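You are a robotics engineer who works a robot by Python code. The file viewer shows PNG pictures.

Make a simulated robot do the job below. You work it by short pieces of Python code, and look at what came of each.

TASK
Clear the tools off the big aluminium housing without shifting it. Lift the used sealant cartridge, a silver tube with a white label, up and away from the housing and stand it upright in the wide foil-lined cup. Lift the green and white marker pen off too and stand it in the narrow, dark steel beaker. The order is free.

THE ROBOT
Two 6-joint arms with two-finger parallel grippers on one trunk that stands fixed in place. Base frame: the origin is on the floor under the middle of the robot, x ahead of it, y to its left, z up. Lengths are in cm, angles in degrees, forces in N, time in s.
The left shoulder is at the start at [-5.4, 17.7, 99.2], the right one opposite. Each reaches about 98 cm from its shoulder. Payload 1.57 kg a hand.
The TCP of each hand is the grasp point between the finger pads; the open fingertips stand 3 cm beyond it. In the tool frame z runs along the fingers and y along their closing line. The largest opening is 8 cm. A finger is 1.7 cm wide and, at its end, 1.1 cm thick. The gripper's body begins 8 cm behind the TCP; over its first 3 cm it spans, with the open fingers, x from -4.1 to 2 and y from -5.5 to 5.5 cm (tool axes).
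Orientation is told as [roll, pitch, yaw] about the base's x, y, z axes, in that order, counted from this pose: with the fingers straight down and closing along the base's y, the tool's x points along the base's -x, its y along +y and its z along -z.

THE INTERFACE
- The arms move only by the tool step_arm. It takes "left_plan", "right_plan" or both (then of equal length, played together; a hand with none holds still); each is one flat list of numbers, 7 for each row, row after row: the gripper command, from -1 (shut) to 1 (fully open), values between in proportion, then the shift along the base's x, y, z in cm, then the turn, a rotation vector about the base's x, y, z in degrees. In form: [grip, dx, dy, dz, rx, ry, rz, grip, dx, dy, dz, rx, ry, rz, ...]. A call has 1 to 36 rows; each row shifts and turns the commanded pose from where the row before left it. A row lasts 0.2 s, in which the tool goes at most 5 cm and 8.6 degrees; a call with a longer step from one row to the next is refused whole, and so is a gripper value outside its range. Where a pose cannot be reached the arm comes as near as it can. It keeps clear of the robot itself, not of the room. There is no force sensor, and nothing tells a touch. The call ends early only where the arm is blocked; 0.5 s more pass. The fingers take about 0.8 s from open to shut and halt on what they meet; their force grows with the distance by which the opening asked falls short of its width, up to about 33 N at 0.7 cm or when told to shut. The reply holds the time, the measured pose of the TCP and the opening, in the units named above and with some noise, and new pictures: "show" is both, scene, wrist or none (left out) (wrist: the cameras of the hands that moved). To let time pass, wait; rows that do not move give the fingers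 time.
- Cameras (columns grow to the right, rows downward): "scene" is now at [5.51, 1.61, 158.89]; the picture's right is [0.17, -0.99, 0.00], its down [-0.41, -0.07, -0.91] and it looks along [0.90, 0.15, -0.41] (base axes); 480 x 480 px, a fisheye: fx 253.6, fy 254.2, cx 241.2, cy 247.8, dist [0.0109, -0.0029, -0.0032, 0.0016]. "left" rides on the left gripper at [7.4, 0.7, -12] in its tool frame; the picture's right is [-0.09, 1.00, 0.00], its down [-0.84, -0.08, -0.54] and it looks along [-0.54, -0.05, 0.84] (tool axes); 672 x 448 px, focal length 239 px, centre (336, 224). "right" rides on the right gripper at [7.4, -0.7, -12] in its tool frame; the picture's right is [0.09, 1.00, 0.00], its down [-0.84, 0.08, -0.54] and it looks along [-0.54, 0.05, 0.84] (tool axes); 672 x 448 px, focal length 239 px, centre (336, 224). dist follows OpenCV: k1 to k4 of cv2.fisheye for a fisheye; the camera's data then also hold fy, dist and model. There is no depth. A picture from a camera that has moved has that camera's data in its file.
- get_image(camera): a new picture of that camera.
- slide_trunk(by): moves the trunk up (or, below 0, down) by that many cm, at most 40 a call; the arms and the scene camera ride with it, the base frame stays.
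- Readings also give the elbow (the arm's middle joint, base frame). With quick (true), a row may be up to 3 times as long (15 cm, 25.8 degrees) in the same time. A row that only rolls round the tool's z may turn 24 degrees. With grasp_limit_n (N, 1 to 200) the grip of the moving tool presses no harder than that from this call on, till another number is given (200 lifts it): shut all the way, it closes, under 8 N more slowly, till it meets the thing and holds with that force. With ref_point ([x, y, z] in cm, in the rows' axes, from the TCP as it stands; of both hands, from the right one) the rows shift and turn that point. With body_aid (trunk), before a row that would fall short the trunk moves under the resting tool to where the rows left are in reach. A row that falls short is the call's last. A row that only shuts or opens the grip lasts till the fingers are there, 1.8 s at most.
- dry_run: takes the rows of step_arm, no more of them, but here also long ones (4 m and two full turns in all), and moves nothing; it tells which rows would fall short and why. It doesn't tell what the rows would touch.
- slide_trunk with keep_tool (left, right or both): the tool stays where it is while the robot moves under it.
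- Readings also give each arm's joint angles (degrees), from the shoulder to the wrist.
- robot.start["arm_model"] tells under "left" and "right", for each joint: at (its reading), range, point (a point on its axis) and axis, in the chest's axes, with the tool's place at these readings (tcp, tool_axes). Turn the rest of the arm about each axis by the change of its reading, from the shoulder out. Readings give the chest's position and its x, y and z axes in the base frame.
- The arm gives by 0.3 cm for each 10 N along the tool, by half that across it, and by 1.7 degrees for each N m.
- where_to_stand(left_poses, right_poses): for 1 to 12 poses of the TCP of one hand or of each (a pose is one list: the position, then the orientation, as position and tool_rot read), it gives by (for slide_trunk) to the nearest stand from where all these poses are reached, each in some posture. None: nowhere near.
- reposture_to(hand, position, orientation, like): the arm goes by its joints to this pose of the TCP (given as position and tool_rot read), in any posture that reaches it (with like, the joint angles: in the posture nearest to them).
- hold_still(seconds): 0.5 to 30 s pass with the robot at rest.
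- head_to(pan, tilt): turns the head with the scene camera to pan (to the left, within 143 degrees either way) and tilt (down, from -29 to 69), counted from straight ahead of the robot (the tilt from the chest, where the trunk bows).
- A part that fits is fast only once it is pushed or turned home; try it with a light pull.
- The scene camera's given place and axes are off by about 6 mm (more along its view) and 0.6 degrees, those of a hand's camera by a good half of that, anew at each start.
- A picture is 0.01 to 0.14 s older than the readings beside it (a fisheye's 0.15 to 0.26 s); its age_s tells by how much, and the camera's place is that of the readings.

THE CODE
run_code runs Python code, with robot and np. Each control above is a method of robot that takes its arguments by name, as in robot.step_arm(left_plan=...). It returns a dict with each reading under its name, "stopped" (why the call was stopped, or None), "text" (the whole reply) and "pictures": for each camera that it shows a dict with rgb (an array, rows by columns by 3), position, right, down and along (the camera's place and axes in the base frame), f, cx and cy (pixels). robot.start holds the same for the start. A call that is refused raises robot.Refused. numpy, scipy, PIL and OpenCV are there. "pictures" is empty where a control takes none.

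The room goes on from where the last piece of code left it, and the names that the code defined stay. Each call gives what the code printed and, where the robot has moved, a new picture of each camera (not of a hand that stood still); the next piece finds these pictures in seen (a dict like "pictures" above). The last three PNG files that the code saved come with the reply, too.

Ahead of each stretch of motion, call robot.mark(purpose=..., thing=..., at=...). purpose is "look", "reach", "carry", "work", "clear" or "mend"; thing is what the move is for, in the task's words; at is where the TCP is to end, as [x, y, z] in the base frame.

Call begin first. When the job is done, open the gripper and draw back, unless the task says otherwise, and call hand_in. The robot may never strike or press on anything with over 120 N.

Request:
begin()

```text
The code runs in /workdir/runs/start0.
t: 0.0
left_position: [46.07, 5.67, 106.5]
left_tool_rot: [-0.1, -0.1, -0.1]
left_finger_gap: 7.98
left_joint angles: [-14.4, 11.3, 0.0, 85.3, -2.0, 82.1, 14.5]
left_elbow: [5.91, 15.81, 131.56]
right_position: [45.91, -33.35, 112.96]
right_tool_rot: [0.0, 0.0, 0.0]
right_finger_gap: 7.98
right_joint angles: [18.9, 13.4, 0.0, 73.1, 2.7, 82.3, -19.1]
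right_elbow: [6.84, -20.2, 131.35]
trunk travel left (down, up): [-27.5, 5.3]
chest position: [-8.39, -0.12, 99.7]
chest axes: [[0.9899, -0.0002, -0.1418], [0.0002, 1.0, 0.0], [0.1418, 0.0, 0.9899]]
head pan, tilt: [9.5, 24.4]
at 0 s; pictures: scene, right, left
```

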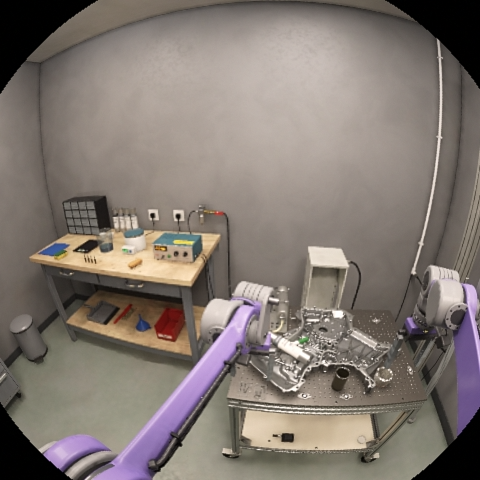

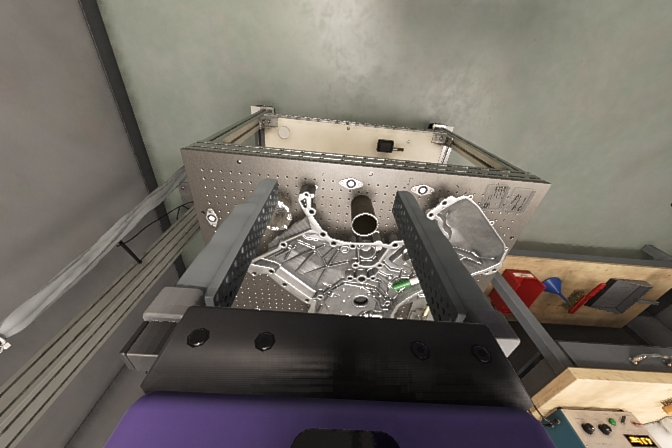

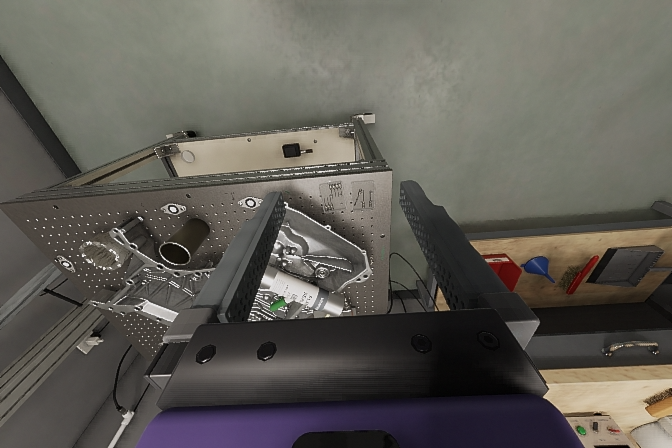

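```python
import cv2, json
from PIL import Image
S=robot.start
print(S.keys())
for k,p in S['pictures'].items():
    print(k,{a:(b if a!='rgb' else b.shape) for a,b in p.items()})
print(S['arm_model'])
def crop(p,x0,y0,x1,y1,s,name):
    im=p['rgb'][y0:y1,x0:x1]
    im=cv2.resize(im,None,fx=s,fy=s,interpolation=cv2.INTER_CUBIC)
    Image.fromarray(im).save(name)
crop(S['pictures']['scene'],220,260,440,420,5,'a.png')
crop(S['pictures']['right'],200,150,540,330,4,'b.png')
crop(S['pictures']['left'],50,170,400,360,4,'c.png')
```

```text
dict_keys(['stopped', 'text', 't', 'left_position', 'left_tool_rot', 'left_finger_gap', 'left_joint angles', 'left_elbow', 'right_position', 'right_tool_rot', 'right_finger_gap', 'right_joint angles', 'right_elbow', 'trunk travel left (down, up)', 'chest position', 'chest axes', 'head pan, tilt', 'pictures', 'arm_model'])
scene {'position': array([  5.51,   1.61, 158.89]), 'right': array([ 0.165 , -0.9863,  0.    ]), 'down': array([-0.4082, -0.0683, -0.9103]), 'along': array([ 0.8979,  0.1502, -0.4138]), 'f': 253.6, 'cx': 241.2, 'cy': 247.8, 'fy': 254.2, 'dist': array([ 0.0109, -0.0029, -0.0032,  0.0016]), 'model': 'fisheye', 'age_s': 0.207, 'rgb': (480, 480, 3)}
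right {'position': array([ 38.46, -33.92, 124.93]), 'right': array([-0.0912,  0.9958,  0.0013]), 'down': array([0.8371, 0.076 , 0.5418]), 'along': array([ 0.5394,  0.0505, -0.8405]), 'f': 238.9, 'cx': 336.0, 'cy': 224.0, 'age_s': 0.031, 'rgb': (448, 672, 3)}
left {'position': array([ 38.65,   6.42, 118.29]), 'right': array([9.200e-02, 9.957e-01, 2.000e-04]), 'down': array([ 0.8364, -0.0775,  0.5426]), 'along': array([ 0.5403, -0.0497, -0.84  ]), 'f': 238.9, 'cx': 336.0, 'cy': 224.0, 'age_s': 0.036, 'rgb': (448, 672, 3)}
{'left': {'at': [-14.36, 11.26, 0.0, 85.34, -2.04, 82.1, 14.49], 'range': [[-129.0, 129.0], [-52.0, 84.0], [0.0, 0.0], [28.0, 167.0], [-164.0, 164.0], [-115.0, 115.0], [-172.0, 172.0]], 'point': [[3.0, 17.66, -16.19], [3.0, 17.66, 0.0], [4.95, 17.16, 10.1], [9.49, 15.99, 33.66], [40.08, 8.16, 36.23], [49.77, 5.68, 36.23], [50.69, 5.68, 29.8]], 'axis': [[0.0, 0.0, 1.0], [0.0, 0.0, 0.0], [0.0, 0.0, 0.0], [0.0, 0.0, 0.0], [-0.9688, 0.248, 0.0], [0.2479, 0.9681, 0.0355], [-0.1418, 0.0, 0.9899]], 'slides': [False, False, False, False, False, False, False], 'tcp': [52.89, 5.68, 14.46], 'tool_axes': [[-0.9899, 0.0002, -0.1418], [0.0002, 1.0, 0.0001], [0.1418, 0.0, -0.9899]]}, 'right': {'at': [18.94, 13.4, 0.0, 73.1, 2.67, 82.25, -19.1], 'range': [[-129.0, 129.0], [-52.0, 84.0], [0.0, 0.0], [28.0, 167.0], [-164.0, 164.0], [-115.0, 115.0], [-172.0, 172.0]], 'point': [[3.0, -17.66, -16.19], [3.0, -17.66, 0.0], [5.26, -18.43, 10.02], [10.52, -20.24, 33.39], [39.2, -30.08, 42.59], [48.65, -33.32, 42.59], [49.58, -33.32, 36.16]], 'axis': [[0.0, 0.0, -1.0], [0.0, 0.0, 0.0], [0.0, 0.0, 0.0], [0.0, 0.0, 0.0], [0.9459, -0.3246, 0.0], [0.3242, 0.9448, 0.0466], [0.1425, -0.0001, -0.9898]], 'slides': [False, False, False, False, False, False, False], 'tcp': [51.79, -33.32, 20.82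], 'tool_axes': [[-0.9898, 0.0003, -0.1425], [0.0003, 1.0, 0.0], [0.1425, -0.0001, -0.9898]]}}
at 0 s; pictures: a.png, b.png, c.png
```

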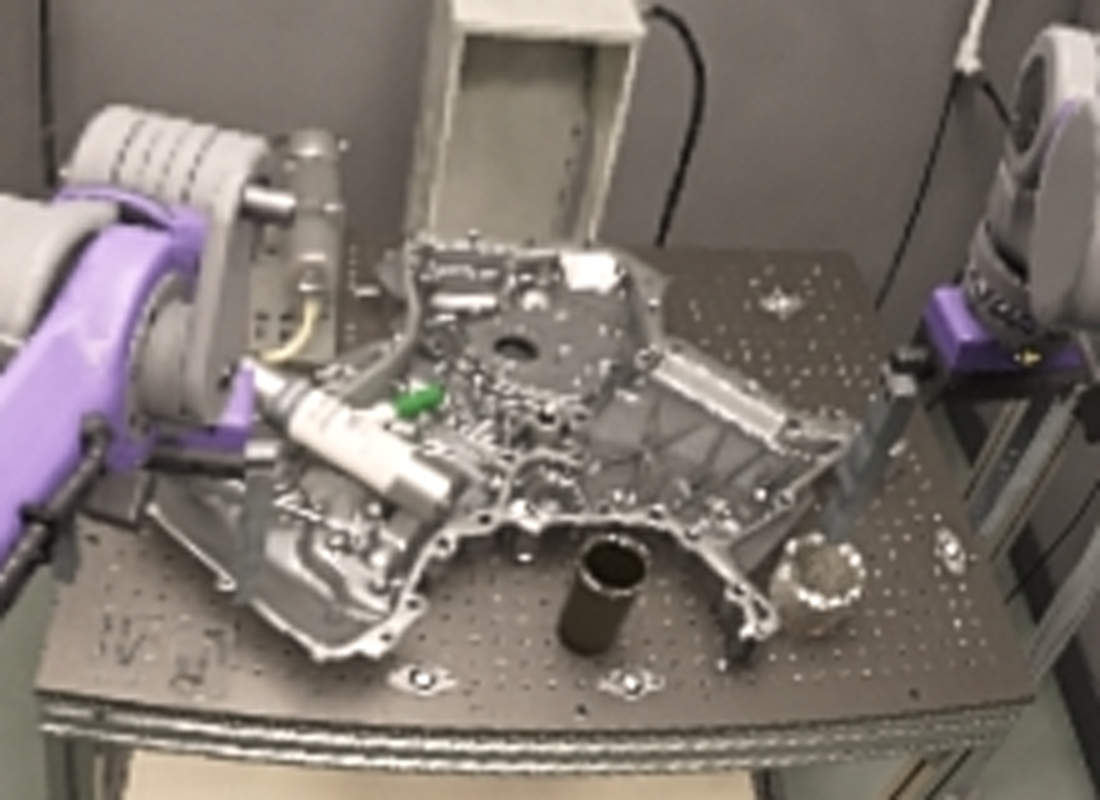

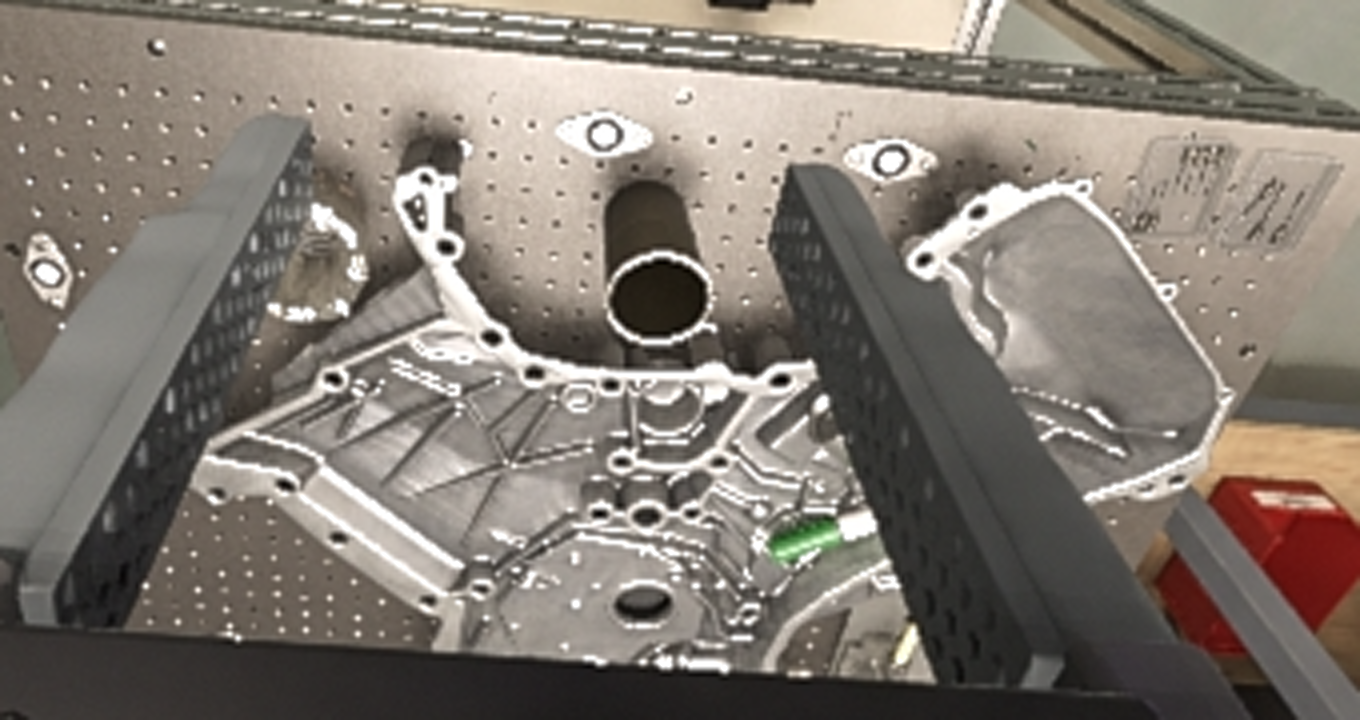

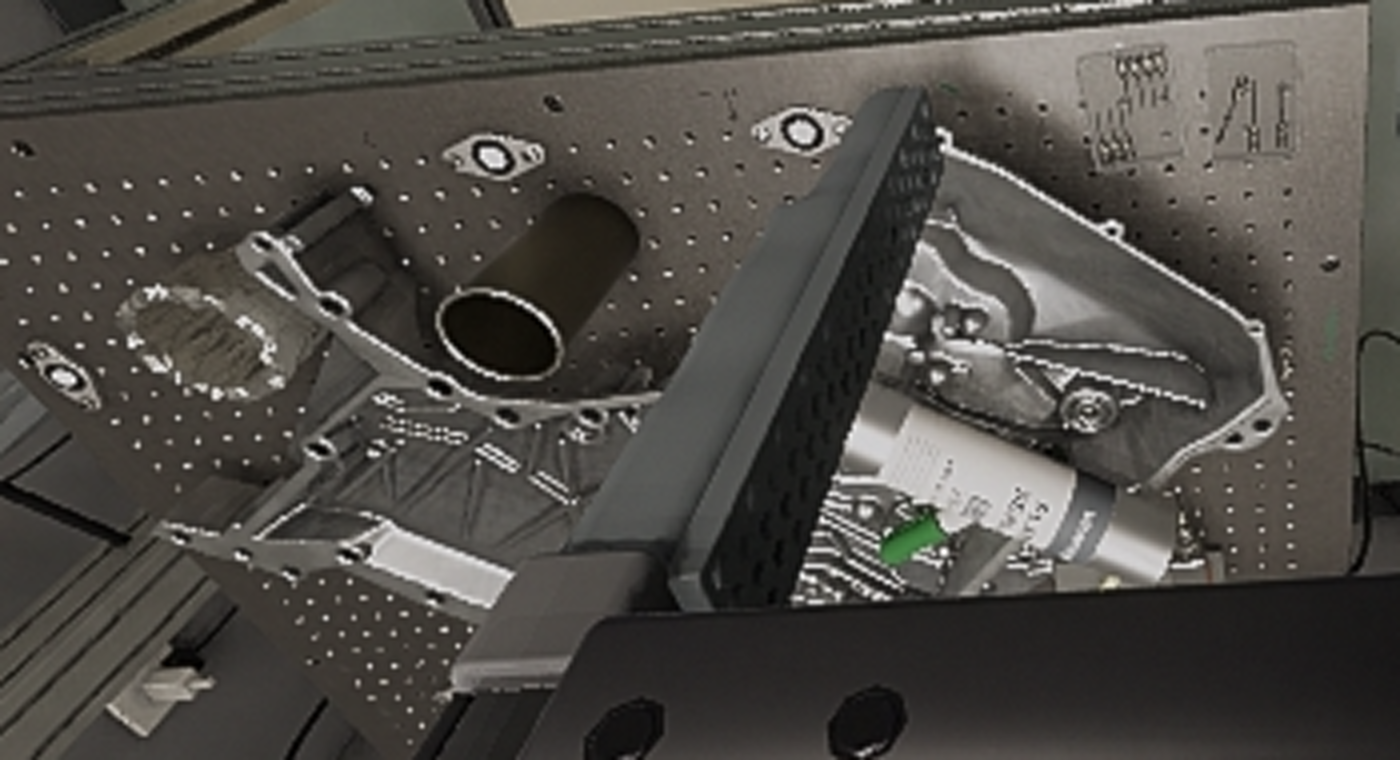

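```python
def ray(p,u,v):
    if p.get('model')=='fisheye':
        K=np.array([[p['f'],0,p['cx']],[0,p['fy'],p['cy']],[0,0,1.]])
        xy=cv2.fisheye.undistortPoints(np.array([[[u,v]]],float),K,np.array(p['dist'],float))[0,0]
    else:
        xy=[(u-p['cx'])/p['f'],(v-p['cy'])/p['f']]
    d=np.array(p['right'])*xy[0]+np.array(p['down'])*xy[1]+np.array(p['along'])
    return np.array(p['position'],float),d/np.linalg.norm(d)
def proj(p,X):
    d=np.array(X,float)-p['position']
    c=np.array([d@p['right'],d@p['down'],d@p['along']])
    if p.get('model')=='fisheye':
        r=np.hypot(c[0],c[1]);th=np.arctan2(r,c[2]);k=p['dist']
        td=th*(1+k[0]*th**2+k[1]*th**4+k[2]*th**6+k[3]*th**8)
        return np.array([p['cx']+p['f']*td*c[0]/r,p['cy']+p['fy']*td*c[1]/r])
    return np.array([p['cx']+p['f']*c[0]/c[2],p['cy']+p['f']*c[1]/c[2]])
def tri(obs):
    A=np.zeros((3,3));b=np.zeros(3);R=[]
    for p,u,v in obs:
        o,d=ray(p,u,v);M=np.eye(3)-np.outer(d,d);A+=M;b+=M@o;R.append((o,d))
    X=np.linalg.solve(A,b)
    return X.round(2),[round(float(np.linalg.norm(np.cross(X-o,d))),2) for o,d in R]
def onz(p,u,v,z):
    o,d=ray(p,u,v);return (o+d*(z-o[2])/d[2]).round(2)
P0=S['pictures'];sc,ri,le=P0['scene'],P0['right'],P0['left']
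A=lambda x,y:(sc,220+(x+.5)/5-.5,260+(y+.5)/5-.5)
B=lambda x,y:(ri,200+(x+.5)/4-.5,150+(y+.5)/4-.5)
C=lambda x,y:(le,50+(x+.5)/4-.5,170+(y+.5)/4-.5)
print('flange mid',tri([A(631,683),B(603,134),C(493,156)]))
print('flange left',tri([A(422,679),B(890,160),C(802,131)]))
print('flange right',tri([A(952,551),B(46,272),C(62,376)]))
print('beaker top',tri([A(615,566),B(659,298),C(500,334)]))
print('cup top',tri([A(824,571),B(310,265),C(200,342)]))
print('cup top',tri([A(824,571),C(200,342)]))
print('pen tip',tri([A(442,393),B(770,548),C(885,555)]))
print('pen green end',tri([A(398,408),B(840,530),C(940,527)]))
print('hole',tri([A(516,349),B(643,601)]))
print('housing hole r',tri([A(735,591),B(447,246),C(333,304)]))
print('housing hole l',tri([A(412,603),B(925,260)]))
print('cart far end',tri([A(262,385),C(1160,545)]))
print('cart label edge',tri([A(402,470),C(897,437)]))
```

```text
flange mid (array([ 59.25, -28.74,  76.13]), [0.5, 0.33, 0.22])
flange left (array([ 59.22, -12.64,  76.28]), [0.45, 0.3, 0.19])
flange right (array([ 71.21, -60.93,  76.07]), [0.58, 0.42, 0.19])
beaker top (array([ 64.25, -25.73,  84.49]), [0.49, 0.28, 0.22])
cup top (array([ 65.72, -44.08,  81.46]), [0.59, 0.27, 0.33])
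cup top (array([ 66.27, -44.71,  80.92]), [0.42, 0.42])
pen tip (array([ 86.65, -14.2 ,  79.99]), [0.58, 0.5, 0.08])
pen green end (array([ 84.04, -10.16,  80.38]), [0.58, 0.43, 0.15])
hole (array([ 94.2 , -21.71,  78.9 ]), [0.59, 0.59])
housing hole r (array([ 64.46, -36.68,  80.76]), [0.62, 0.38, 0.26])
housing hole l (array([ 62.83, -11.19,  81.17]), [0.43, 0.43])
cart far end (array([89.8 ,  2.11, 77.53]), [0.59, 0.59])
cart label edge (array([ 75.82, -10.42,  81.52]), [0.54, 0.54])
at 0 s; pictures: none, as the robot has not moved
```

```python
def avg(cam,n=6):
    ims=[]
    for i in range(n):
        r=robot.get_image(camera=cam);p=r['pictures'][cam];ims.append(p['rgb'].astype(float))
    q=dict(p);q['rgb']=np.mean(ims,0).round().astype(np.uint8);return q
sc,ri,le=avg('scene'),avg('right'),avg('left')
print(sc['position'],ri['position'],le['position'])
def crop(p,x0,y0,x1,y1,s,name,pts=None,grid=10):
    im=p['rgb'][y0:y1,x0:x1]
    im=cv2.resize(im,None,fx=s,fy=s,interpolation=cv2.INTER_LANCZOS4).copy()
    if grid:
        for x in range((x0//grid+1)*grid,x1,grid):
            X=int((x-x0+.5)*s);cv2.line(im,(X,0),(X,8),(255,255,0),1);cv2.putText(im,str(x),(X-14,20),0,.4,(255,255,0),1)
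        for y in range((y0//grid+1)*grid,y1,grid):
            Y=int((y-y0+.5)*s);cv2.line(im,(0,Y),(8,Y),(255,255,0),1);cv2.putText(im,str(y),(10,Y+4),0,.4,(255,255,0),1)
    if pts is not None:
        for X in pts:
            u,v=proj(p,X);cv2.circle(im,(int((u-x0+.5)*s),int((v-y0+.5)*s)),2,(255,0,0),-1)
    Image.fromarray(im).save(name)
crop(sc,255,315,330,380,14,'a.png')
crop(le,245,255,360,325,10,'b.png')
crop(sc,320,355,405,400,14,'c.png')
```

```text
[  5.51   1.61 158.89] [ 38.46 -33.92 124.93] [ 38.65   6.42 118.29]
at 0 s; pictures: a.png, b.png, c.png
```

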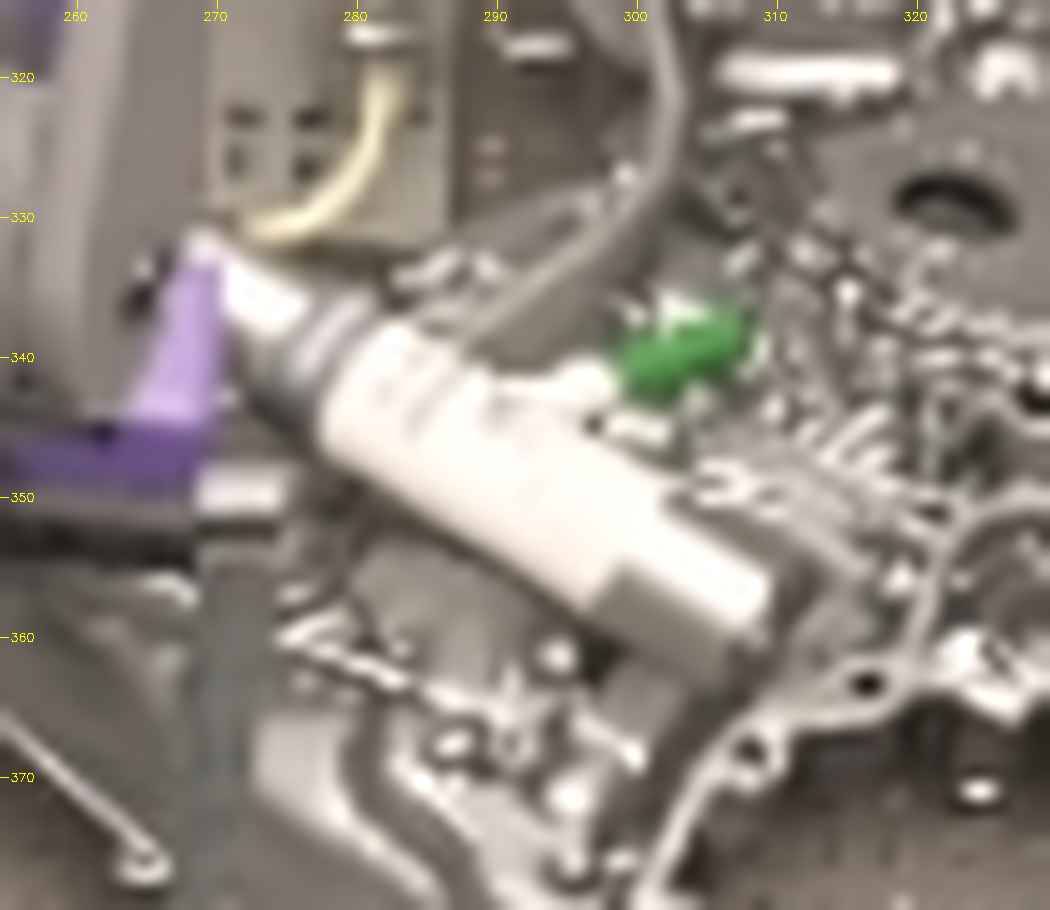

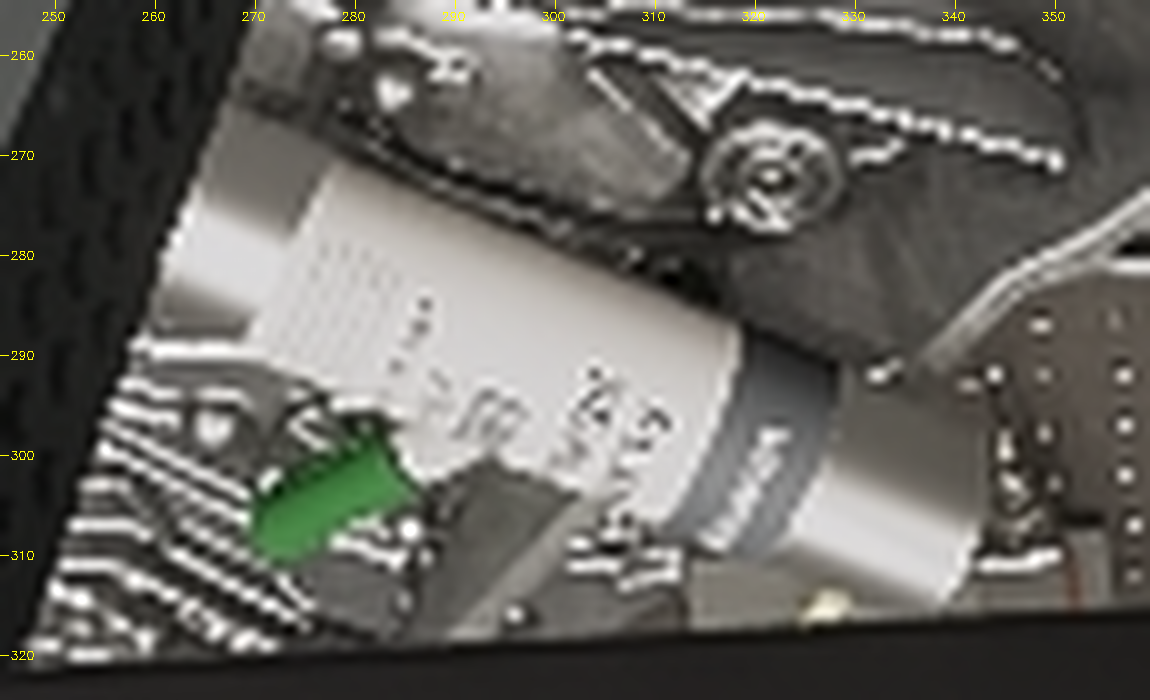

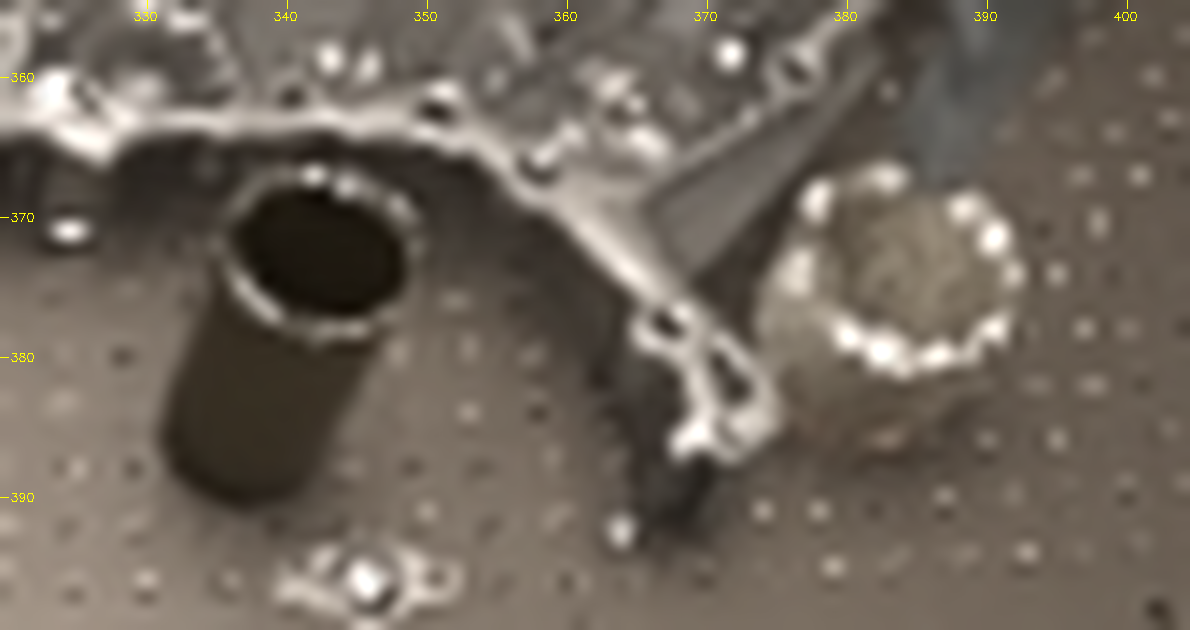

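```python
from scipy.spatial.transform import Rotation as Rot
R0=np.diag([-1.,1,-1])
def R_of(rpy): return Rot.from_euler('xyz',rpy,degrees=True).as_matrix()@R0
def rpy_of(R): return Rot.from_matrix(R@R0).as_euler('xyz',degrees=True)
def Rxz(x,z):
    z=np.array(z,float);z/=np.linalg.norm(z);x=np.array(x,float);x-=z*(x@z);x/=np.linalg.norm(x);return np.c_[x,np.cross(z,x),z]
for z in (82,83,84):
    print(z,'left: label edges',onz(le,273,279,z),onz(le,314.5,297,z),'top end',onz(le,340,305,z),'| scene: base',onz(sc,309.5,359,z),'label',onz(sc,299.5,353.5,z),onz(sc,280,342.5,z))
up=np.array([0,0,1.])
a=np.array([.53,.85,0]);a/=np.linalg.norm(a)
G=np.array([79,-5,83.])
for t in (0,10,20,30,45):
    tt=np.radians(t)
    R=Rxz(-a,-np.cos(tt)*up-np.sin(tt)*a)
    pose=list(G)+list(rpy_of(R))
    for h in ('right','left'):
        r=robot.where_to_stand(**{h+'_poses':[pose]})
        print(t,h,np.round(pose,1),r['text'])
```

```text
82 left: label edges [ 74.61 -10.33  82.  ] [81.04 -2.35 82.  ] top end [84.31  3.14 82.  ] | scene: base [ 73.46 -14.08  82.  ] label [ 76.14 -10.1   82.  ] [81.62 -1.98 82.  ]
83 left: label edges [73.62 -9.87 83.  ] [79.87 -2.11 83.  ] top end [83.05  3.23 83.  ] | scene: base [ 72.58 -13.87  83.  ] label [75.22 -9.95 83.  ] [80.63 -1.93 83.  ]
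84 left: label edges [72.63 -9.41 84.  ] [78.71 -1.87 84.  ] top end [81.79  3.32 84.  ] | scene: base [ 71.7  -13.67  84.  ] label [74.3 -9.8 84. ] [79.64 -1.88 84.  ]
0 right [79.  -5.  83.   0.   0.  58.1] by: None
0 left [79.  -5.  83.   0.   0.  58.1] by: None
10 right [79.  -5.  83.  -0.  10.  58.1] by: None
10 left [79.  -5.  83.  -0.  10.  58.1] by: None
20 right [79.  -5.  83.   0.  20.  58.1] by: None
20 left [79.  -5.  83.   0.  20.  58.1] by: None
30 right [79.  -5.  83.  -0.  30.  58.1] by: None
30 left [79.  -5.  83.  -0.  30.  58.1] by: None
45 right [79.  -5.  83.   0.  45.  58.1] by: None
45 left [79.  -5.  83.   0.  45.  58.1] by: None
at 0 s; pictures: scene
```

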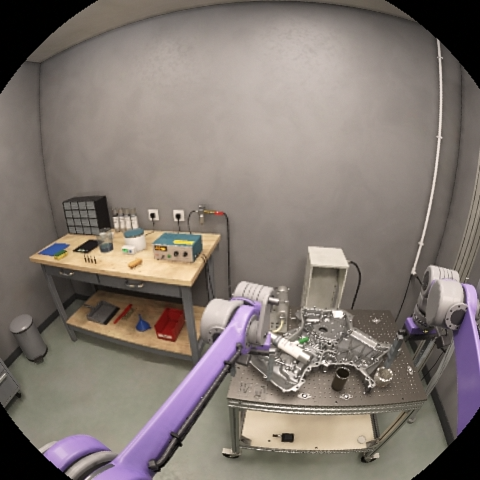

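```python
def wts(h,poses):
    r=robot.where_to_stand(**{h+'_poses':[list(map(float,p)) for p in poses]});return r.get('by',r['text'])
n=np.cross(a,up)
print(n)
def Rg(t,phi,a=a,sgn=-1):
    n=np.cross(a,up);tt,pp=np.radians([t,phi])
    z=np.cos(tt)*(-np.cos(pp)*up+np.sin(pp)*n)-np.sin(tt)*a
    return Rxz(sgn*a,z)
G=np.array([77.5,-6,83.])
for h in ('right','left'):
    for t in (-30,-20,-10,0,15,30):
        print(h,t,[wts(h,[list(G)+list(rpy_of(Rg(t,phi)))]) for phi in (0,10,20,30,40,50)])
for x in (60,65,70,72,74,76,78):
    print(x,wts('right',[[x,-17.7,83,0,0,0]]))
```

```text
[ 0.84855867 -0.52910129  0.        ]
right -30 [None, None, 0.0, 0.0, 0.0, 0.0]
right -20 [None, None, None, 0.0, 0.0, 0.0]
right -10 [None, None, None, None, 0.0, 0.0]
right 0 [None, None, None, None, None, None]
right 15 [None, None, None, None, None, None]
right 30 [None, None, None, None, None, None]
left -30 [None, None, None, None, 0.0, 0.0]
left -20 [None, None, None, None, 0.0, 0.0]
left -10 [None, None, None, None, 0.0, 0.0]
left 0 [None, None, None, None, None, 0.0]
left 15 [None, None, None, None, None, None]
left 30 [None, None, None, None, None, None]
60 0.0
65 0.0
70 None
72 None
74 None
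76 None
78 None
at 0 s; pictures: scene
```

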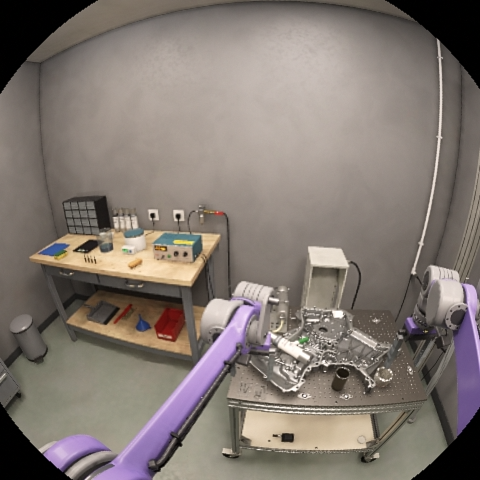

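```python
for z in (50,60,70,77,83,90,100):
    out=[]
    for x in (64,66,68,70,72,75,80):
        out.append(wts('right',[[x,-17.7,z,0,0,0]]))
    print(z,out)
r=robot.dry_run(right_plan=[1,77.5-45.9,-6+33.35,83-113,0,0,58]);print(r['text'])
```

```text
50 [-20.0, None, None, None, None, None, None]
60 [0.0, None, None, None, None, None, None]
70 [0.0, 0.0, None, None, None, None, None]
77 [0.0, 0.0, None, None, None, None, None]
83 [0.0, 0.0, None, None, None, None, None]
90 [0.0, None, None, None, None, None, None]
100 [None, None, None, None, None, None, None]
right hand would fall short: row 1 (row 1: the arm is stretched; short by 14.1 cm and 16.0 degrees; no clear posture reaches the last pose from here; with body_aid the robot looks for a place from which the rows are in reach)
at 0 s; pictures: scene
```

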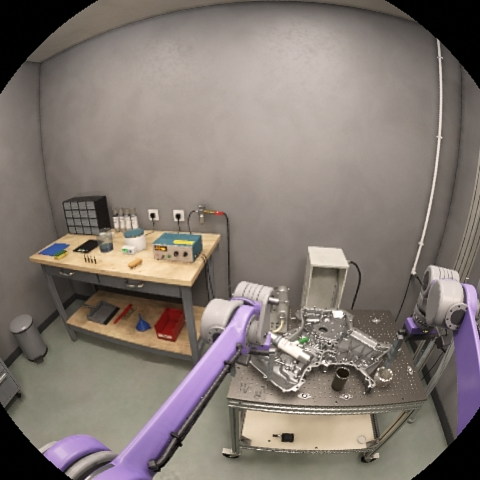

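```python
CH_p=np.array(S['chest position']);CH_R=np.array(S['chest axes']).T
L1,L2,L3,LT=34.33,31.68,10.0,22.0
def rot(ax,deg): return Rot.from_rotvec(np.array(ax,float)*np.radians(deg)).as_matrix()
def ik(h,P,R,flip=False):
    s=1 if h=='left' else -1
    p=CH_R.T@(np.array(P,float)-CH_p);Rc=CH_R.T@R
    w=p-LT*Rc[:,2]-np.array([3,s*17.66,0])
    az=np.degrees(np.arctan2(w[1],w[0]));r=np.hypot(w[0],w[1])-L3;z=w[2];d=np.hypot(r,z)
    c=(L1**2+d*d-L2**2)/(2*L1*d)
    if abs(c)>1: return None,d
    q2=np.degrees(np.arctan2(r,z)-np.arccos(c))
    e=np.array([np.sin(np.radians(q2)),np.cos(np.radians(q2))])*L1
    q4=np.degrees(np.arctan2(r-e[0],z-e[1]))
    M=rot([0,0,1],-az)@Rc
    zt=M[:,2]
    q6=np.degrees(np.arccos(zt[0]));roll=np.degrees(np.arctan2(zt[1],-zt[2]))
    if flip: q6=-q6;roll=(roll+360)%360-180
    N=(rot([1,0,0],roll)@rot([0,1,0],q6-90)@R0).T@M
    q7=np.degrees(np.arctan2(N[1,0],N[0,0]))
    return np.array([s*az,q2,q4,-s*roll,q6,-s*q7]).round(1),round(d,1)
for h in ('left','right'):
    print(ik(h,S[h+'_position'],R_of(S[h+'_tool_rot'])),S[h+'_joint angles'])
for x in (64,66,67,68,69): print(x,ik('right',[x,-17.7,80,],R0),wts('right',[[x,-17.7,80,0,0,0]]))
a=np.array([.567,.824,0]);n=np.cross(a,up)
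G=np.array([78,-5.6,83.])
for sg in (-1,1):
  for t,phi in ((-10,35),(-15,30),(-20,25),(-5,40),(0,45)):
    R=Rg(t,phi,a,sg);P=G-1.5*R[:,2]
    print(sg,t,phi,ik('right',P,R),wts('right',[list(P)+list(rpy_of(R))]))
  for yaw in (-10,0,20,40):
    hh=np.array([np.cos(np.radians(yaw)),np.sin(np.radians(yaw)),0]);tt=np.radians(12)
    R=Rxz(sg*up,hh*np.cos(tt)+up*np.sin(tt));P=np.array([66,-44.5,87])-1.5*R[:,2]
    print('  place',yaw,ik('right',P,R),ik('right',P,R,True)[0])
# table front edge
for u,v in ((182,149),(551,183)): print(onz(ri,u,v,76))
print(onz(le,392,170,76),onz(le,0,204,76))
```

```text
(array([-14.2,  11.2,  85.4,  -1.9,  82. ,  14.2]), np.float64(52.7)) [-14.4, 11.3, 0.0, 85.3, -2.0, 82.1, 14.5]
(array([ 18.8,  13.5,  73.1,   2.6,  82.3, -19. ]), np.float64(57.3)) [18.9, 13.4, 0.0, 73.1, 2.7, 82.3, -19.1]
64 (array([-1.000e-01,  5.360e+01,  1.043e+02, -0.000e+00,  8.180e+01,
        1.000e-01]), np.float64(59.7)) 0.0
66 (array([-0.1, 58. , 99.8, -0. , 81.8,  0.1]), np.float64(61.7)) 0.0
67 (array([-0.1, 60.5, 97.2, -0. , 81.8,  0.1]), np.float64(62.7)) None
68 (array([-0.1, 63.4, 94.1, -0. , 81.8,  0.1]), np.float64(63.7)) None
69 (array([-0.1, 67. , 90.3, -0. , 81.8,  0.1]), np.float64(64.7)) None
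-1 -10 35 (array([-13.3,  59.8,  98.5, -24.5,  52.1, -36. ]), np.float64(62.3)) 0.0
-1 -15 30 (array([-11.1,  58.8,  98. , -13.9,  50.7, -43.2]), np.float64(62.2)) 0.0
-1 -20 25 (array([ -8.8,  58.7,  97.3,  -3.1,  50.4, -50.3]), np.float64(62.3)) 0.0
-1 -5 40 (array([-15.4,  61.6,  98.7, -34.4,  54.7, -29.2]), np.float64(62.6)) None
-1 0 45 (array([-17.4,  64.3,  98.4, -43.5,  58.2, -23.2]), np.float64(63.1)) None
  place -10 (array([  24.1,   59.7,  149.8,  146.9,   24.1, -143. ]), np.float64(46.7)) [ 24.1  59.7 149.8 -33.1 -24.1  37. ]
  place 0 (array([  27.9,   61. ,  147.6,  128.1,   34. , -123. ]), np.float64(48.1)) [ 27.9  61.  147.6 -51.9 -34.   57. ]
  place 20 (array([  33.7,   66.1,  138.8,  113.7,   56.9, -106.4]), np.float64(53.2)) [ 33.7  66.1 138.8 -66.3 -56.9  73.6]
  place 40 (array([ 36.7,  75.7, 124.2, 108.6,  78.7, -99.3]), np.float64(60.2)) [ 36.7  75.7 124.2 -71.4 -78.7  80.7]
1 -10 35 (array([-13.3,  59.8,  98.5, -24.5,  52.1, 144. ]), np.float64(62.3)) 0.0
1 -15 30 (array([-11.1,  58.8,  98. , -13.9,  50.7, 136.8]), np.float64(62.2)) 0.0
1 -20 25 (array([ -8.8,  58.7,  97.3,  -3.1,  50.4, 129.7]), np.float64(62.3)) 0.0
1 -5 40 (array([-15.4,  61.6,  98.7, -34.4,  54.7, 150.8]), np.float64(62.6)) None
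1 0 45 (array([-17.4,  64.3,  98.4, -43.5,  58.2, 156.8]), np.float64(63.1)) None
  place -10 (array([ 24.1,  59.7, 149.8, 146.9,  24.1,  37. ]), np.float64(46.7)) [  24.1   59.7  149.8  -33.1  -24.1 -143. ]
  place 0 (array([ 27.9,  61. , 147.6, 128.1,  34. ,  57. ]), np.float64(48.1)) [  27.9   61.   147.6  -51.9  -34.  -123. ]
  place 20 (array([ 33.7,  66.1, 138.8, 113.7,  56.9,  73.6]), np.float64(53.2)) [  33.7   66.1  138.8  -66.3  -56.9 -106.4]
  place 40 (array([ 36.7,  75.7, 124.2, 108.6,  78.7,  80.7]), np.float64(60.2)) [ 36.7  75.7 124.2 -71.4 -78.7 -99.3]
[ 54.69 -63.69  76.  ]
[54.92 15.08 76.  ]
[55.03 15.26 76.  ] [ 54.93 -62.51  76.  ]
at 0 s; pictures: scene
```

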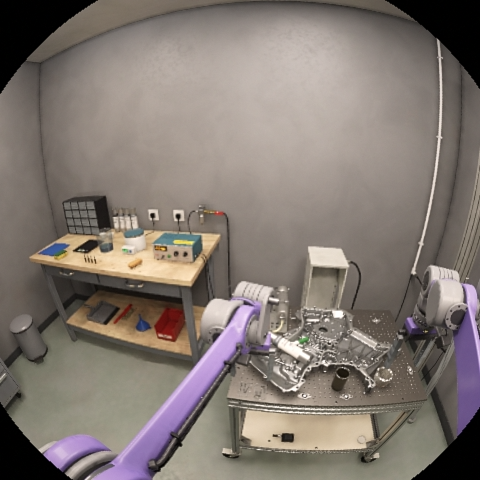

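```python
from scipy.spatial.transform import Slerp
np.set_printoptions(suppress=True,precision=2,linewidth=160)
cmd={h:[np.array(S[h+'_position'],float),R_of(S[h+'_tool_rot'])] for h in ('left','right')}
grip={'left':1.,'right':1.}
def camrel(h,p,st):
    R=R_of(st[h+'_tool_rot']);P=np.array(st[h+'_position'])
    return R.T@(p['position']-P),R.T@np.c_[p['right'],p['down'],p['along']]
CR={h:camrel(h,S['pictures'][h],S) for h in ('left','right')}
print(CR)
def vcam(h,P,R):
    t,M=CR[h];W=R@M
    return dict(position=P+R@t,right=W[:,0],down=W[:,1],along=W[:,2],f=238.9,cx=336.,cy=224.)
def slerp(Ra,Rb,s): return Rot.from_rotvec(Rot.from_matrix(Rb@Ra.T).as_rotvec()*s).as_matrix()@Ra
def rows_of(start,poses,gs):
    P,R=start;out=[]
    for (Q,T),g in zip(poses,gs):
        out+= [float(g)]+list(map(float,Q-P))+list(map(float,np.degrees(Rot.from_matrix(T@R.T).as_rotvec())));P,R=Q,T
    return out
Rc=Rg(-13,33,a,1);Pg=G-1.5*Rc[:,2];Ppre=Pg-9*Rc[:,2]
P0_,R0_=cmd['right']
print(Pg,Ppre,rpy_of(Rc),np.degrees(Rot.from_matrix(Rc@R0_.T).magnitude()))
for s in np.linspace(0,1,11):
    P=P0_+(Ppre-P0_)*s;R=slerp(R0_,Rc,s);c=vcam('right',P,R)
    print(round(s,1),P,ik('right',P,R)[0],'cup',proj(c,[66,-44.5,82]).round(),'beak',proj(c,[64.3,-25.7,85]).round(),'cart',proj(c,[73,-14,83]).round(),proj(c,[84,3,83]).round(),'pen',proj(c,[86.6,-14,80]).round())
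# true stretch limit
for x in (66,67,68,69,70):
    r=robot.dry_run(right_plan=[1,x-45.91,-17.7+33.35,90-112.96,0,0,0,1,0,0,-10,0,0,0]);print(x,r['text'])
```

```text
{'left': (array([  7.4 ,   0.72, -11.8 ]), array([[-0.09, -0.84, -0.54],
       [ 1.  , -0.08, -0.05],
       [-0.  , -0.54,  0.84]])), 'right': (array([  7.45,  -0.57, -11.97]), array([[ 0.09, -0.84, -0.54],
       [ 1.  ,  0.08,  0.05],
       [-0.  , -0.54,  0.84]]))}
[77.15 -5.43 84.23] [72.07 -4.39 91.58] [  33.69   10.88 -117.36] 123.69840579700876
0.0 [ 45.91 -33.35 112.96] [ 18.8  13.5  73.1   2.6  82.3 -19. ] cup [274. 219.] beak [365. 227.] cart [408. 258.] [462. 295.] pen [393. 288.]
0.1 [ 48.53 -30.45 110.82] [16.2 14.6 76.5  6.  80.  -5.3] cup [267. 218.] beak [362. 207.] cart [417. 230.] [485. 258.] pen [409. 265.]
0.2 [ 51.14 -27.56 108.68] [13.4 15.5 80.1  8.6 76.8  8.5] cup [258. 223.] beak [352. 192.] cart [419. 203.] [501. 218.] pen [419. 241.]
0.3 [ 53.76 -24.66 106.55] [10.5 16.6 83.9 10.2 72.8 22.5] cup [249. 234.] beak [335. 183.] cart [414. 179.] [510. 175.] pen [425. 218.]
0.4 [ 56.37 -21.76 104.41] [ 7.3 18.  87.7 10.6 68.2 36.9] cup [243. 252.] beak [314. 184.] cart [401. 160.] [511. 131.] pen [425. 196.]
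0.5 [ 58.99 -18.87 102.27] [ 3.9 20.  91.4  9.4 63.4 52.1] cup [243. 275.] beak [293. 196.] cart [382. 149.] [502.  88.] pen [420. 179.]
0.6 [ 61.61 -15.97 100.13] [ 0.3 22.7 94.8  6.4 58.7 68.3] cup [250. 302.] beak [275. 221.] cart [360. 149.] [483.  49.] pen [413. 166.]
0.7 [ 64.22 -13.08  97.99] [-3.5 26.2 97.7  1.6 54.7 85.7] cup [267. 329.] beak [268. 255.] cart [340. 161.] [454.  19.] pen [403. 160.]
0.8 [ 66.84 -10.18  95.86] [ -7.2  30.9  99.7  -5.   51.9 104.3] cup [293. 352.] beak [273. 294.] cart [325. 185.] [418.   3.] pen [395. 160.]
0.9 [69.45 -7.28 93.72] [-10.8  36.6 100.6 -12.8  50.7 123.6] cup [327. 371.] beak [293. 333.] cart [322. 218.] [379.   7.] pen [391. 167.]
1.0 [72.07 -4.39 91.58] [-14.2  43.7  99.8 -20.9  51.2 142.8] cup [368. 382.] beak [327. 365.] cart [332. 253.] [346.  31.] pen [393. 177.]
66 every row is in reach
67 every row is in reach
68 every row is in reach
69 every row is in reach
70 right hand would fall short: row 1 (row 1: the arm is stretched; short by 1.7 cm and 0.0 degrees; another posture of the arm reaches the last pose; with body_aid the robot looks for a place from which the rows are in reach)
at 0 s; pictures: scene
```

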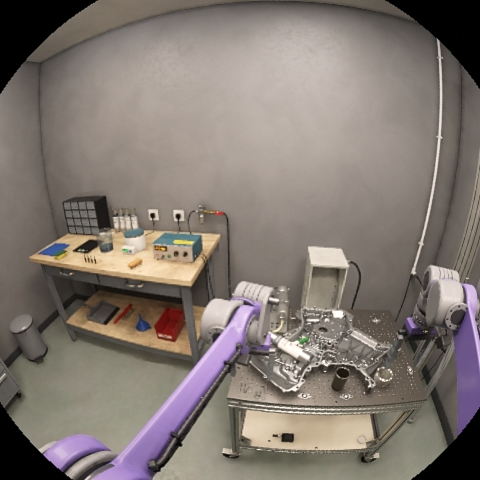

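```python
for P in ([53,-27,106],[55,-25,104],[57,-22,102]):
  for s in (.45,.55,.65):
    P=np.array(P,float);R=slerp(R0_,Rc,s);c=vcam('right',P,R)
    print(round(s,2),P,ik('right',P,R)[0],'cup',proj(c,[66,-44.5,82]).round(),'beak',proj(c,[64.3,-25.7,85]).round(),'cart',proj(c,[73,-14,83]).round(),proj(c,[84,3,83]).round(),'pen',proj(c,[86.6,-14,80]).round())
```

```text
0.45 [ 53. -27. 106.] [14.  12.4 87.9 13.7 67.5 35.5] cup [284. 237.] beak [351. 162.] cart [430. 131.] [536.  91.] pen [451. 168.]
0.55 [ 53. -27. 106.] [14.1  9.8 89.7 14.4 63.4 46.8] cup [299. 237.] beak [348. 150.] cart [423. 100.] [533.  28.] pen [454. 132.]
0.65 [ 53. -27. 106.] [13.7  7.5 91.4 13.8 59.  59. ] cup [313. 234.] beak [342. 139.] cart [410.  68.] [517. -42.] pen [450.  93.]
0.45 [ 55. -25. 104.] [11.2 15.4 90.2 12.6 66.9 38.5] cup [270. 248.] beak [337. 171.] cart [422. 138.] [534.  95.] pen [446. 175.]
0.55 [ 55. -25. 104.] [11.2 12.9 92.1 12.9 62.7 50. ] cup [287. 250.] beak [336. 162.] cart [415. 109.] [531.  34.] pen [449. 140.]
0.65 [ 55. -25. 104.] [10.7 10.6 93.9 12.1 58.4 62.4] cup [304. 249.] beak [332. 154.] cart [403.  80.] [516. -34.] pen [446. 104.]
0.45 [ 57. -22. 102.] [ 7.5 18.5 92.3 11.  66.1 42.4] cup [251. 264.] beak [317. 187.] cart [407. 150.] [526. 105.] pen [435. 186.]
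0.55 [ 57. -22. 102.] [ 7.4 16.  94.3 11.  61.9 54.2] cup [272. 268.] beak [318. 183.] cart [403. 125.] [523.  47.] pen [440. 154.]
0.65 [ 57. -22. 102.] [ 6.8 13.8 96.3  9.7 57.6 66.9] cup [294. 269.] beak [319. 178.] cart [393. 101.] [509. -16.] pen [439. 121.]
at 0 s; pictures: none, as the robot has not moved
```

```python
def seg(start,end,n,ease=True):
    (P,R),(Q,T)=start,end;out=[]
    for i in range(1,n+1):
        s=i/n
        if ease: s=0.5*s+0.5*(3*s*s-2*s**3)
        out.append((P+(np.array(Q,float)-P)*s,slerp(R,T,s)))
    return out
def nrows(start,end,v=3.5,w=6.6):
    return max(1,int(np.ceil(max(np.linalg.norm(np.array(end[0])-start[0])/v,np.degrees(Rot.from_matrix(end[1]@start[1].T).magnitude())/w))))
last=None
def play(h,poses,gs=None,dry=False,**kw):
    global last
    if gs is None: gs=[grip[h]]*len(poses)
    rows=rows_of(cmd[h],poses,gs)
    if dry: return robot.dry_run(**{h+'_plan':rows})['text']
    r=robot.step_arm(**{h+'_plan':rows},**kw);last=r
    Pm=np.array(r[h+'_position']);Rm=R_of(r[h+'_tool_rot'])
    cmd[h]=[np.array(poses[-1][0],float),poses[-1][1]];grip[h]=gs[-1]
    print('stopped',r['stopped'],'| pos',Pm,'err',Pm-cmd[h][0],'rot err',np.degrees(Rot.from_matrix(Rm@cmd[h][1].T).as_rotvec()),'gap',r[h+'_finger_gap'],'q',r[h+'_joint angles'],'chest',r['chest position'])
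    return r
W1=(np.array([55,-25,104.]),slerp(R0_,Rc,.6))
ps=seg(cmd['right'],W1,nrows(cmd['right'],W1))
print(len(ps),play('right',ps,dry=True))
robot.mark(purpose='reach',thing='sealant cartridge',at=[float(x) for x in Pg])
r=play('right',ps);print(r['text'])
r1=avg('right');s1=avg('scene')
crop(r1,250,120,380,290,6,'a.png');crop(r1,360,0,560,190,5,'b.png')
```

```text
12 every row is in reach
stopped None | pos [ 55.21 -24.88 103.76] err [ 0.21  0.12 -0.24] rot err [0.25 0.06 0.1 ] gap 7.98 q [11.1, 11.9, 0.0, 93.2, 13.0, 60.6, 55.9] chest [-8.39, -0.13, 99.7]
t: 2.9
left_position: [46.08, 5.67, 106.5]
left_tool_rot: [-0.1, -0.1, -0.1]
left_finger_gap: 7.98
left_joint angles: [-14.4, 11.3, 0.0, 85.3, -2.0, 82.1, 14.5]
left_elbow: [5.91, 15.81, 131.56]
right_position: [55.21, -24.88, 103.76]
right_tool_rot: [23.8, -2.1, -71.2]
right_finger_gap: 7.98
right_joint angles: [11.1, 11.9, 0.0, 93.2, 13.0, 60.6, 55.9]
right_elbow: [6.13, -19.09, 131.51]
right joints allow a turn about the tool's z of: [110.0, -220.0]
trunk travel left (down, up): [-27.5, 5.3]
chest position: [-8.39, -0.13, 99.7]
chest axes: [[0.9899, 0.0, -0.1419], [0.0, 1.0, 0.0001], [0.1419, -0.0001, 0.9899]]
head pan, tilt: [9.5, 24.4]
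at 3 s; pictures: scene, right, a.png, b.png
```

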